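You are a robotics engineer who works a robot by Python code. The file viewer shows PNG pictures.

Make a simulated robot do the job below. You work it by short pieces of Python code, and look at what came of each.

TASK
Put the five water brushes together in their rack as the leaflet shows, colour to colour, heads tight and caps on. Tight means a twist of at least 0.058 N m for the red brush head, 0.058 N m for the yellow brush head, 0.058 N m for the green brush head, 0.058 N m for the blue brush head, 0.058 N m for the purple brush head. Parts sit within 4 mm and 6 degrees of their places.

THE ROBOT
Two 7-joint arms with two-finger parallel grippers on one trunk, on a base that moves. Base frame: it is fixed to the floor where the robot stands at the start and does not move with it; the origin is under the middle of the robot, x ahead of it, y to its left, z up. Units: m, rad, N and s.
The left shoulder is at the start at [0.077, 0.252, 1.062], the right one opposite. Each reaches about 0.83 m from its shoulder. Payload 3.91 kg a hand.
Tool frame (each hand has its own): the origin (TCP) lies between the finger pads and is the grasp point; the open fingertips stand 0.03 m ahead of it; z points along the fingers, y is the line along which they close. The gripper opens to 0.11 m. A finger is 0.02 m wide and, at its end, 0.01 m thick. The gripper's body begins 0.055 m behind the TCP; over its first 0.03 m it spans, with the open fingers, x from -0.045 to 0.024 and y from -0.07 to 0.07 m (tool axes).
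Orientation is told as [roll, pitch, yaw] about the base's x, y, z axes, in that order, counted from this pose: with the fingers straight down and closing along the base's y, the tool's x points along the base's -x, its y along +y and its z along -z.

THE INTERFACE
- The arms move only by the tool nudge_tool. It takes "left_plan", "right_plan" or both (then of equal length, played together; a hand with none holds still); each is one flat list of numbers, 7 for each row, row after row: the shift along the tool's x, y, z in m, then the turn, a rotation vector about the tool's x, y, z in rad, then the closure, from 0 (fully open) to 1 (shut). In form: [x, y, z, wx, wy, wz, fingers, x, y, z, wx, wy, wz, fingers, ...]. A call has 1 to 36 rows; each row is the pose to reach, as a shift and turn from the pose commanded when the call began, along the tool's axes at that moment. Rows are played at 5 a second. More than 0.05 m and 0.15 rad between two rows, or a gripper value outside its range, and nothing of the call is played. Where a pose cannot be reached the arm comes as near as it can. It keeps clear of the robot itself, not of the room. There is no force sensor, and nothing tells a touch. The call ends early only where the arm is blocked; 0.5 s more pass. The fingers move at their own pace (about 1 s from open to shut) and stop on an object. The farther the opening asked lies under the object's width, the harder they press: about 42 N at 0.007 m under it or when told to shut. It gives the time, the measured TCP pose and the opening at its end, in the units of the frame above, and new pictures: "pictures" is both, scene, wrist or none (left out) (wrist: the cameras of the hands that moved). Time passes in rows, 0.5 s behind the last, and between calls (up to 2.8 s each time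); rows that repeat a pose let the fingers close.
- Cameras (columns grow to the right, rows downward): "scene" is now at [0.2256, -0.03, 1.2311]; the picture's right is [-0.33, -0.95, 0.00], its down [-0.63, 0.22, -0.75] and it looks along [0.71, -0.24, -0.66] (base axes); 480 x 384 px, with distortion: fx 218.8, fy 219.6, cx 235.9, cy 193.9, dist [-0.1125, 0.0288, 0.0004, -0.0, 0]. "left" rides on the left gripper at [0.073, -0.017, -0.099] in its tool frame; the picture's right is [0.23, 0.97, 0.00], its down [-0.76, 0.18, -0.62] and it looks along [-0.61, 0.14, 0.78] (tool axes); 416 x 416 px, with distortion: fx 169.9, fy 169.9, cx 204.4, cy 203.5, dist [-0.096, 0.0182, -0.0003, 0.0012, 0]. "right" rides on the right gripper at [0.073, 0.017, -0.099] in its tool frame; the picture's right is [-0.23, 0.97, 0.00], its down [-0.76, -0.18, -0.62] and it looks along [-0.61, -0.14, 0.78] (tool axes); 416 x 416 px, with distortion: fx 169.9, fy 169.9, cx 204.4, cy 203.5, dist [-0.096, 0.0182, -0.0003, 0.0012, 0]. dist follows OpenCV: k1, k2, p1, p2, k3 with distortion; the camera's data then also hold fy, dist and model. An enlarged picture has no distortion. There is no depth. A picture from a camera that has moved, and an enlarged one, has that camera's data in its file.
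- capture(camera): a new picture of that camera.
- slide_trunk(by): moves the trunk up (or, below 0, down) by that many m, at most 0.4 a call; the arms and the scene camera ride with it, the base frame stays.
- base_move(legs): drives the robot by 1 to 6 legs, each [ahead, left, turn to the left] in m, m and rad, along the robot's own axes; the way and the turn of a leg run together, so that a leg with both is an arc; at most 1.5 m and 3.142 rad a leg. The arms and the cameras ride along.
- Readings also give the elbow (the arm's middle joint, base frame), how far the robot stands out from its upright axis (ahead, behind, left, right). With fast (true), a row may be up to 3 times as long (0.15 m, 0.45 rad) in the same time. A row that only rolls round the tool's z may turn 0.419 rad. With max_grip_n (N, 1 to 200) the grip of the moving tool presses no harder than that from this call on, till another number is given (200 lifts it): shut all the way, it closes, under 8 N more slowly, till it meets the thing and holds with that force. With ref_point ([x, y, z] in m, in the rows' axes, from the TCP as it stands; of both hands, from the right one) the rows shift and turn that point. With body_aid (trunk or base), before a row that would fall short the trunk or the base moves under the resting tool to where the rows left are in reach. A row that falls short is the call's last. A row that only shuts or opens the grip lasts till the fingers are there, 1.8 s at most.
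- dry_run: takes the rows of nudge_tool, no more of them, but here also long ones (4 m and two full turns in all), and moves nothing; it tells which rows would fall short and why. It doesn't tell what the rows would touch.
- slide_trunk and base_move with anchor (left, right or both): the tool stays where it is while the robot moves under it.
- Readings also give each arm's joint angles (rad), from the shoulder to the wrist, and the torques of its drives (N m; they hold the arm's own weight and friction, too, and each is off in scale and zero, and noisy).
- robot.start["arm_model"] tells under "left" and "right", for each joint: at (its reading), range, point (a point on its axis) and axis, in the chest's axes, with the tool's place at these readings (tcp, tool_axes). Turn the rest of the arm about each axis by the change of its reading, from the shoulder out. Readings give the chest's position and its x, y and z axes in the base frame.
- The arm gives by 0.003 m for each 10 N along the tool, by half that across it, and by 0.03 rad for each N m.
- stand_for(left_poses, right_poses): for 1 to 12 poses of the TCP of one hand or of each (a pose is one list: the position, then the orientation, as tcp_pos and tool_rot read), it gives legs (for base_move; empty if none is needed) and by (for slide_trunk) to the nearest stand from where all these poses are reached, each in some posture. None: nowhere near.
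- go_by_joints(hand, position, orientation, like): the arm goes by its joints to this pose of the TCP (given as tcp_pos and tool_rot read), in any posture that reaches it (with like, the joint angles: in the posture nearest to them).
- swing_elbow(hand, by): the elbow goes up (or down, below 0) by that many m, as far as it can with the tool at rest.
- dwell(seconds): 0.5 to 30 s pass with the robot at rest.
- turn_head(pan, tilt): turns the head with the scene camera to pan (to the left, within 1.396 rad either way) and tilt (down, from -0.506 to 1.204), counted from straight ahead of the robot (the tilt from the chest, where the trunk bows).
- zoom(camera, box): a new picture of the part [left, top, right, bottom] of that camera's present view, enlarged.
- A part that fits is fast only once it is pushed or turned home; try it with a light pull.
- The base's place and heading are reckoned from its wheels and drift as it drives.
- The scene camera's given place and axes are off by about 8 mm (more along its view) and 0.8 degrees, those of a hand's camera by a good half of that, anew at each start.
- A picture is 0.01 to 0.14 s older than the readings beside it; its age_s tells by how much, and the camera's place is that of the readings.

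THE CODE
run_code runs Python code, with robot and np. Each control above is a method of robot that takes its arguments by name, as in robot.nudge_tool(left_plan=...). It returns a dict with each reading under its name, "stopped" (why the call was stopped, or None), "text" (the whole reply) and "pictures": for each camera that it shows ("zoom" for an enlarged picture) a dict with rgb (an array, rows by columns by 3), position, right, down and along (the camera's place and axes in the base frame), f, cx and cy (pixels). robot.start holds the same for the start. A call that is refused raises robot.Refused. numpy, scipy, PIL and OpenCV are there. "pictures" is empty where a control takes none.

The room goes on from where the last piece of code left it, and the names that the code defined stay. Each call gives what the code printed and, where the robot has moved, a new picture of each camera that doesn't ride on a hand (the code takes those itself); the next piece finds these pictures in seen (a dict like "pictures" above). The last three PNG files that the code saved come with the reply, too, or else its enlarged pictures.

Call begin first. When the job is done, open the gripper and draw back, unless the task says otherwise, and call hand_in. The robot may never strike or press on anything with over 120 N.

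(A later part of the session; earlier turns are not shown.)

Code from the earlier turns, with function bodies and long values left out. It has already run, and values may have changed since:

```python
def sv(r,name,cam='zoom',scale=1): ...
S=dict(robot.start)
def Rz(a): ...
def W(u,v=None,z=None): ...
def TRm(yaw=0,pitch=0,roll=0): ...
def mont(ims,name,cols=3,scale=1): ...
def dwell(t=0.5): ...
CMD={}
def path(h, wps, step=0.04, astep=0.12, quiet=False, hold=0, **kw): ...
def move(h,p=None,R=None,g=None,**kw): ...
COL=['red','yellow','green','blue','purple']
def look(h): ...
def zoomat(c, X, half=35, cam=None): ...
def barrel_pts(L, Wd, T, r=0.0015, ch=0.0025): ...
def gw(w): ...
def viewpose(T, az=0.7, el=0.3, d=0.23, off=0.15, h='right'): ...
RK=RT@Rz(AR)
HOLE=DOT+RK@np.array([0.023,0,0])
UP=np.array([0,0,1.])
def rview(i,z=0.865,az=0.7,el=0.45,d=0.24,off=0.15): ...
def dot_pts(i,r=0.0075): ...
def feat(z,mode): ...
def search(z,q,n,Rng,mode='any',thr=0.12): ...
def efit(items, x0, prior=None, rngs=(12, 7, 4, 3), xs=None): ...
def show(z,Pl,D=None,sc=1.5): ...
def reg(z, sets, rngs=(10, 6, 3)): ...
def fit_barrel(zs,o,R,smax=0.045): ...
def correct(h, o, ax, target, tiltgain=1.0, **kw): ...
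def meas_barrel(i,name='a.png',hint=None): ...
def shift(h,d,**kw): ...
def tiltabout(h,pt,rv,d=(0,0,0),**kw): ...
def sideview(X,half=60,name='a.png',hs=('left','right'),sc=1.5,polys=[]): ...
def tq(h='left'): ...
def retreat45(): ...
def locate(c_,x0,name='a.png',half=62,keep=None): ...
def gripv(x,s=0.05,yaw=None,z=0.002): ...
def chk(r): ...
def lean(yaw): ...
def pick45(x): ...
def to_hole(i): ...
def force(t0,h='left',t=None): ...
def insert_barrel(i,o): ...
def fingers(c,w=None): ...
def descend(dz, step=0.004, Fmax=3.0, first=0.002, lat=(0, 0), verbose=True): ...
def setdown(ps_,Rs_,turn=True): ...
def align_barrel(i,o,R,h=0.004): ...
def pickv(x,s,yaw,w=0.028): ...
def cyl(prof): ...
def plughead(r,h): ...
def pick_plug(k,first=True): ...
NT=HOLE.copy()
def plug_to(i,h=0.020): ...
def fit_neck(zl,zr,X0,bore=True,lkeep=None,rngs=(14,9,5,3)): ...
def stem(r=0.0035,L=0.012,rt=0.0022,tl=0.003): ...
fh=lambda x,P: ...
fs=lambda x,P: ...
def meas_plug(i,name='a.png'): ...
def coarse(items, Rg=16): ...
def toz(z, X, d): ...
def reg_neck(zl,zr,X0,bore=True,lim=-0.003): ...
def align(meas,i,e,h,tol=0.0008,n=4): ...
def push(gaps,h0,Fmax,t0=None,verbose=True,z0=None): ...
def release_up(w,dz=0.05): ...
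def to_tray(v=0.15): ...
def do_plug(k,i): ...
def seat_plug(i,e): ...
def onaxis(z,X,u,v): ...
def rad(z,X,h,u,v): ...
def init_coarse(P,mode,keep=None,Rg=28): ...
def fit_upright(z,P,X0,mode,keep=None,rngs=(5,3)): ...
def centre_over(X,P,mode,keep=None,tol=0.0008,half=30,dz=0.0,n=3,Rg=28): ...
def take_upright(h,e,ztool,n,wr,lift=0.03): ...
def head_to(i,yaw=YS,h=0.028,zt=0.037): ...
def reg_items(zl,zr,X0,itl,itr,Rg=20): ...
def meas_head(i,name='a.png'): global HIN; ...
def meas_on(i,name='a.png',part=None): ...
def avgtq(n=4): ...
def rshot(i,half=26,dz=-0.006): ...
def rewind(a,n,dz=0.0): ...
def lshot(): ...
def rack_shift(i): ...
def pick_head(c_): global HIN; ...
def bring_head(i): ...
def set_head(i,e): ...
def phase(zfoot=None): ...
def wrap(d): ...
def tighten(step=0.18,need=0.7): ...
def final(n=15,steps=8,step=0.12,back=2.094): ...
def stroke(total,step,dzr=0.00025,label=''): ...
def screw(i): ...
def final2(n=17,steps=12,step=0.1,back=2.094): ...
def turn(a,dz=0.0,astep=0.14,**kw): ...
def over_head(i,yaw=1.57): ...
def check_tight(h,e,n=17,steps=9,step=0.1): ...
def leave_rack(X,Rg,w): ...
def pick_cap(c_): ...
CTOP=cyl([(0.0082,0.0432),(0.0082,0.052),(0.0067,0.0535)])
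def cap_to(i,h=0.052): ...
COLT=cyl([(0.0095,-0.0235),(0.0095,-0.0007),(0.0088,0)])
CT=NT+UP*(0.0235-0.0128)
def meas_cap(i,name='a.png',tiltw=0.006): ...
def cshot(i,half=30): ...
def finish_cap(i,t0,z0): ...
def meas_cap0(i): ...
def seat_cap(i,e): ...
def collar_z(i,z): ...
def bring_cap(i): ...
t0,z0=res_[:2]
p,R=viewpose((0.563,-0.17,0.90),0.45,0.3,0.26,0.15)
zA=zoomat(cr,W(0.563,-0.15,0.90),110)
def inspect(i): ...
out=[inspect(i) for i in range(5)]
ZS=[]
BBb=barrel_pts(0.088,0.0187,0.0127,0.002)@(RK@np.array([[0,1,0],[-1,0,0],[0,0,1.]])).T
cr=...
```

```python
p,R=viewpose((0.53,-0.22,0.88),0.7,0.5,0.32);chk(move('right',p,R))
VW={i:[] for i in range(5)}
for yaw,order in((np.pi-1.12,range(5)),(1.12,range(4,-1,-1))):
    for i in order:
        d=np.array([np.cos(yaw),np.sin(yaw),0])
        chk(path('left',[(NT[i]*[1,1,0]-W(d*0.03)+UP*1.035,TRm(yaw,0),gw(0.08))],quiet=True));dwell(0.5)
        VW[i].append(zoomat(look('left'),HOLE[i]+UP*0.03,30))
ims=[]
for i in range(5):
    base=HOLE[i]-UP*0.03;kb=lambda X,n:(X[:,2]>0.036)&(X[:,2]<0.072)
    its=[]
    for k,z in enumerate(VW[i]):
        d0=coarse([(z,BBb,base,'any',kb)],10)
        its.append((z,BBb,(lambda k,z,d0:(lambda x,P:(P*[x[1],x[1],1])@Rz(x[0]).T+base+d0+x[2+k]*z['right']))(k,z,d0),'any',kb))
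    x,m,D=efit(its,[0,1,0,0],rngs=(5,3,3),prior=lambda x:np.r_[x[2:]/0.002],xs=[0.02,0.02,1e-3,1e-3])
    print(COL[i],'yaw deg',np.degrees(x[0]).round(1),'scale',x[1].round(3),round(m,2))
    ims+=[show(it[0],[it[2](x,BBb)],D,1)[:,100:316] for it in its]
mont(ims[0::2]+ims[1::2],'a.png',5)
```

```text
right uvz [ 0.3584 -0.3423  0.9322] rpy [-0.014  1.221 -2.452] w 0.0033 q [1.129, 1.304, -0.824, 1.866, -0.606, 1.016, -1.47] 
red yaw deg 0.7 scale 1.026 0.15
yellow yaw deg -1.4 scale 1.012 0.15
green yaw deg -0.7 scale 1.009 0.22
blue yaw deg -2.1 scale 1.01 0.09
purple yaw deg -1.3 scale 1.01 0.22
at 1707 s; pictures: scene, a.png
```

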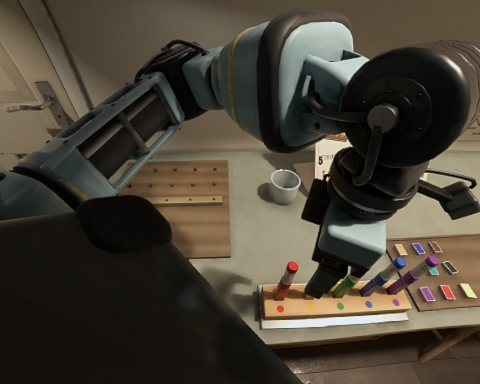

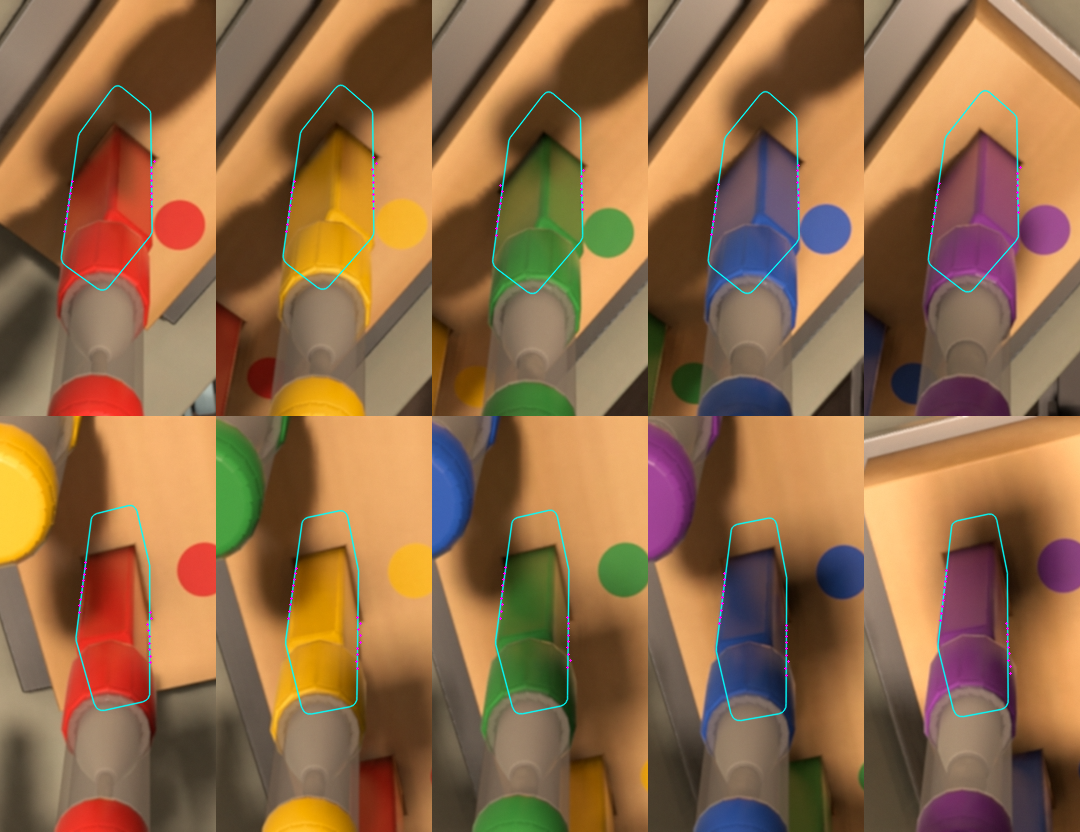

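```python
chk(path('left',[(W(0.64,-0.02,1.05),TRm(1.0,0)),(W(0.76,0.22,1.04),TRm(0.3,0),0.0)]))
chk(path('right',[(CMD['right'][0]+W(-0.03,-0.02,0.02),None,0.0)],hold=4));dwell(2.0)
r=robot.zoom(camera='scene',box=[235,225,455,345]);sv(r,'a.png',scale=2)
cr=look('right');mont([show(zoomat(cr,W(0.563,-0.14,0.89),75),[],None,2)],'b.png',1)
print(rack_shift(0),rack_shift(4),S['left_grip_width'],S['right_grip_width'])
```

```text
left uvz [0.7551 0.2218 1.0441] rpy [-0.004 -0.002  0.307] w 0.1097 q [1.97, 1.599, -1.023, 2.311, -1.262, 1.892, -1.274] 
right uvz [ 0.3268 -0.361   0.9528] rpy [-0.002  1.223 -2.445] w 0.1102 q [1.112, 1.391, -0.787, 1.838, -0.52, 1.091, -1.525] 
[ 0.3 -1. ] [ 0.2 -0.7] 0.1097 0.1102
at 1713 s; pictures: scene, a.png, b.png
```

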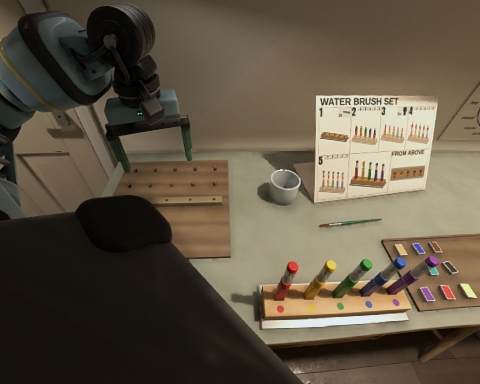

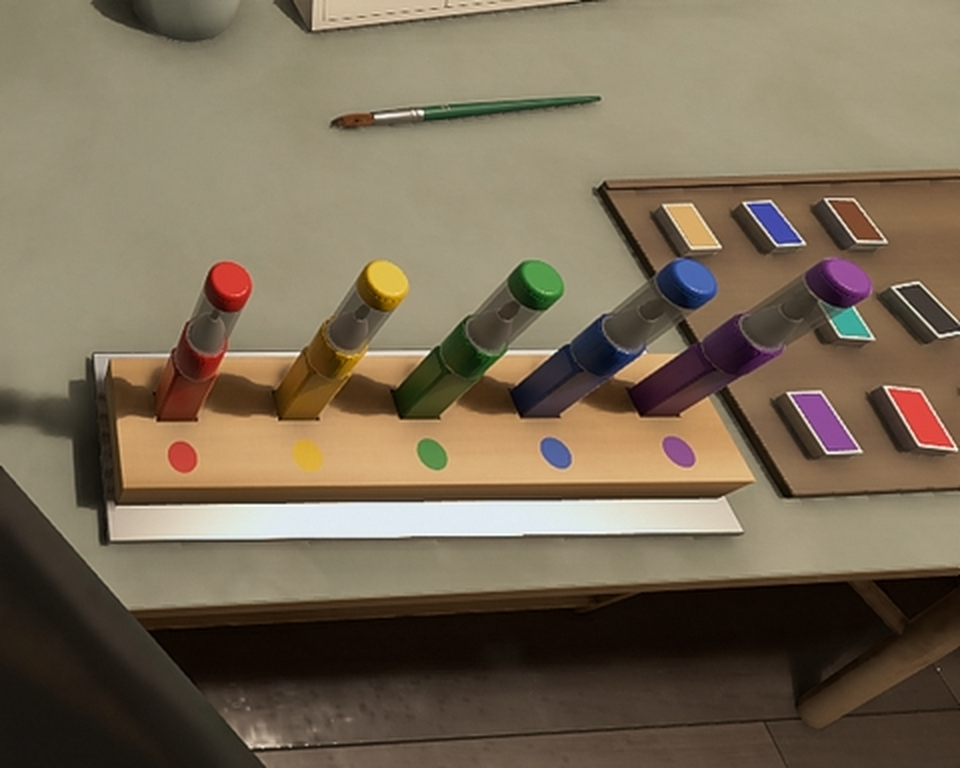

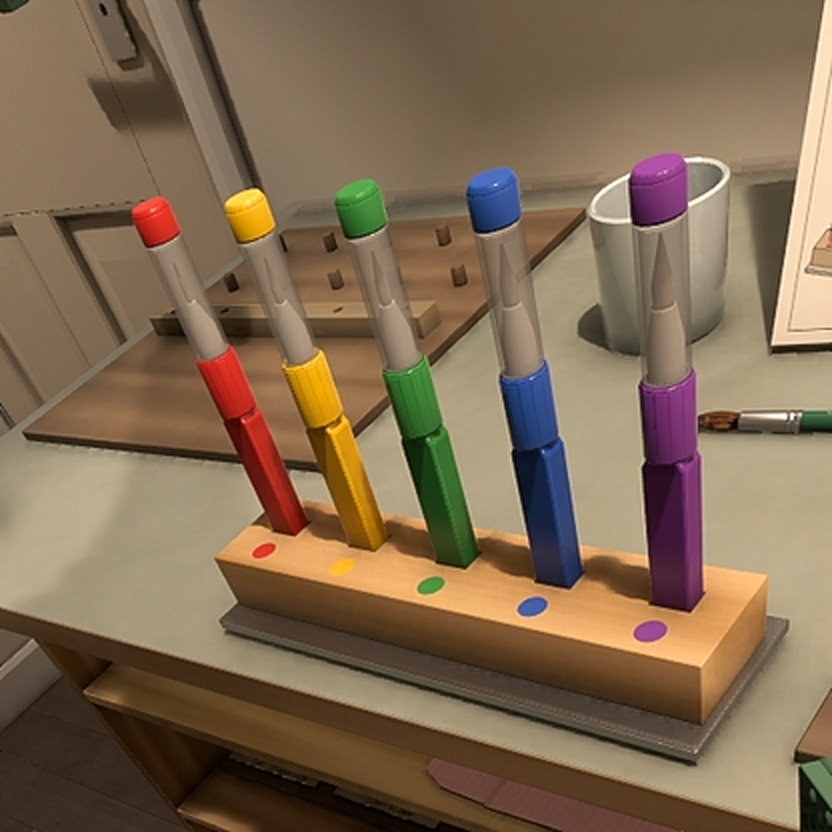

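Request:
hand_in()

```text
Handed in.
```

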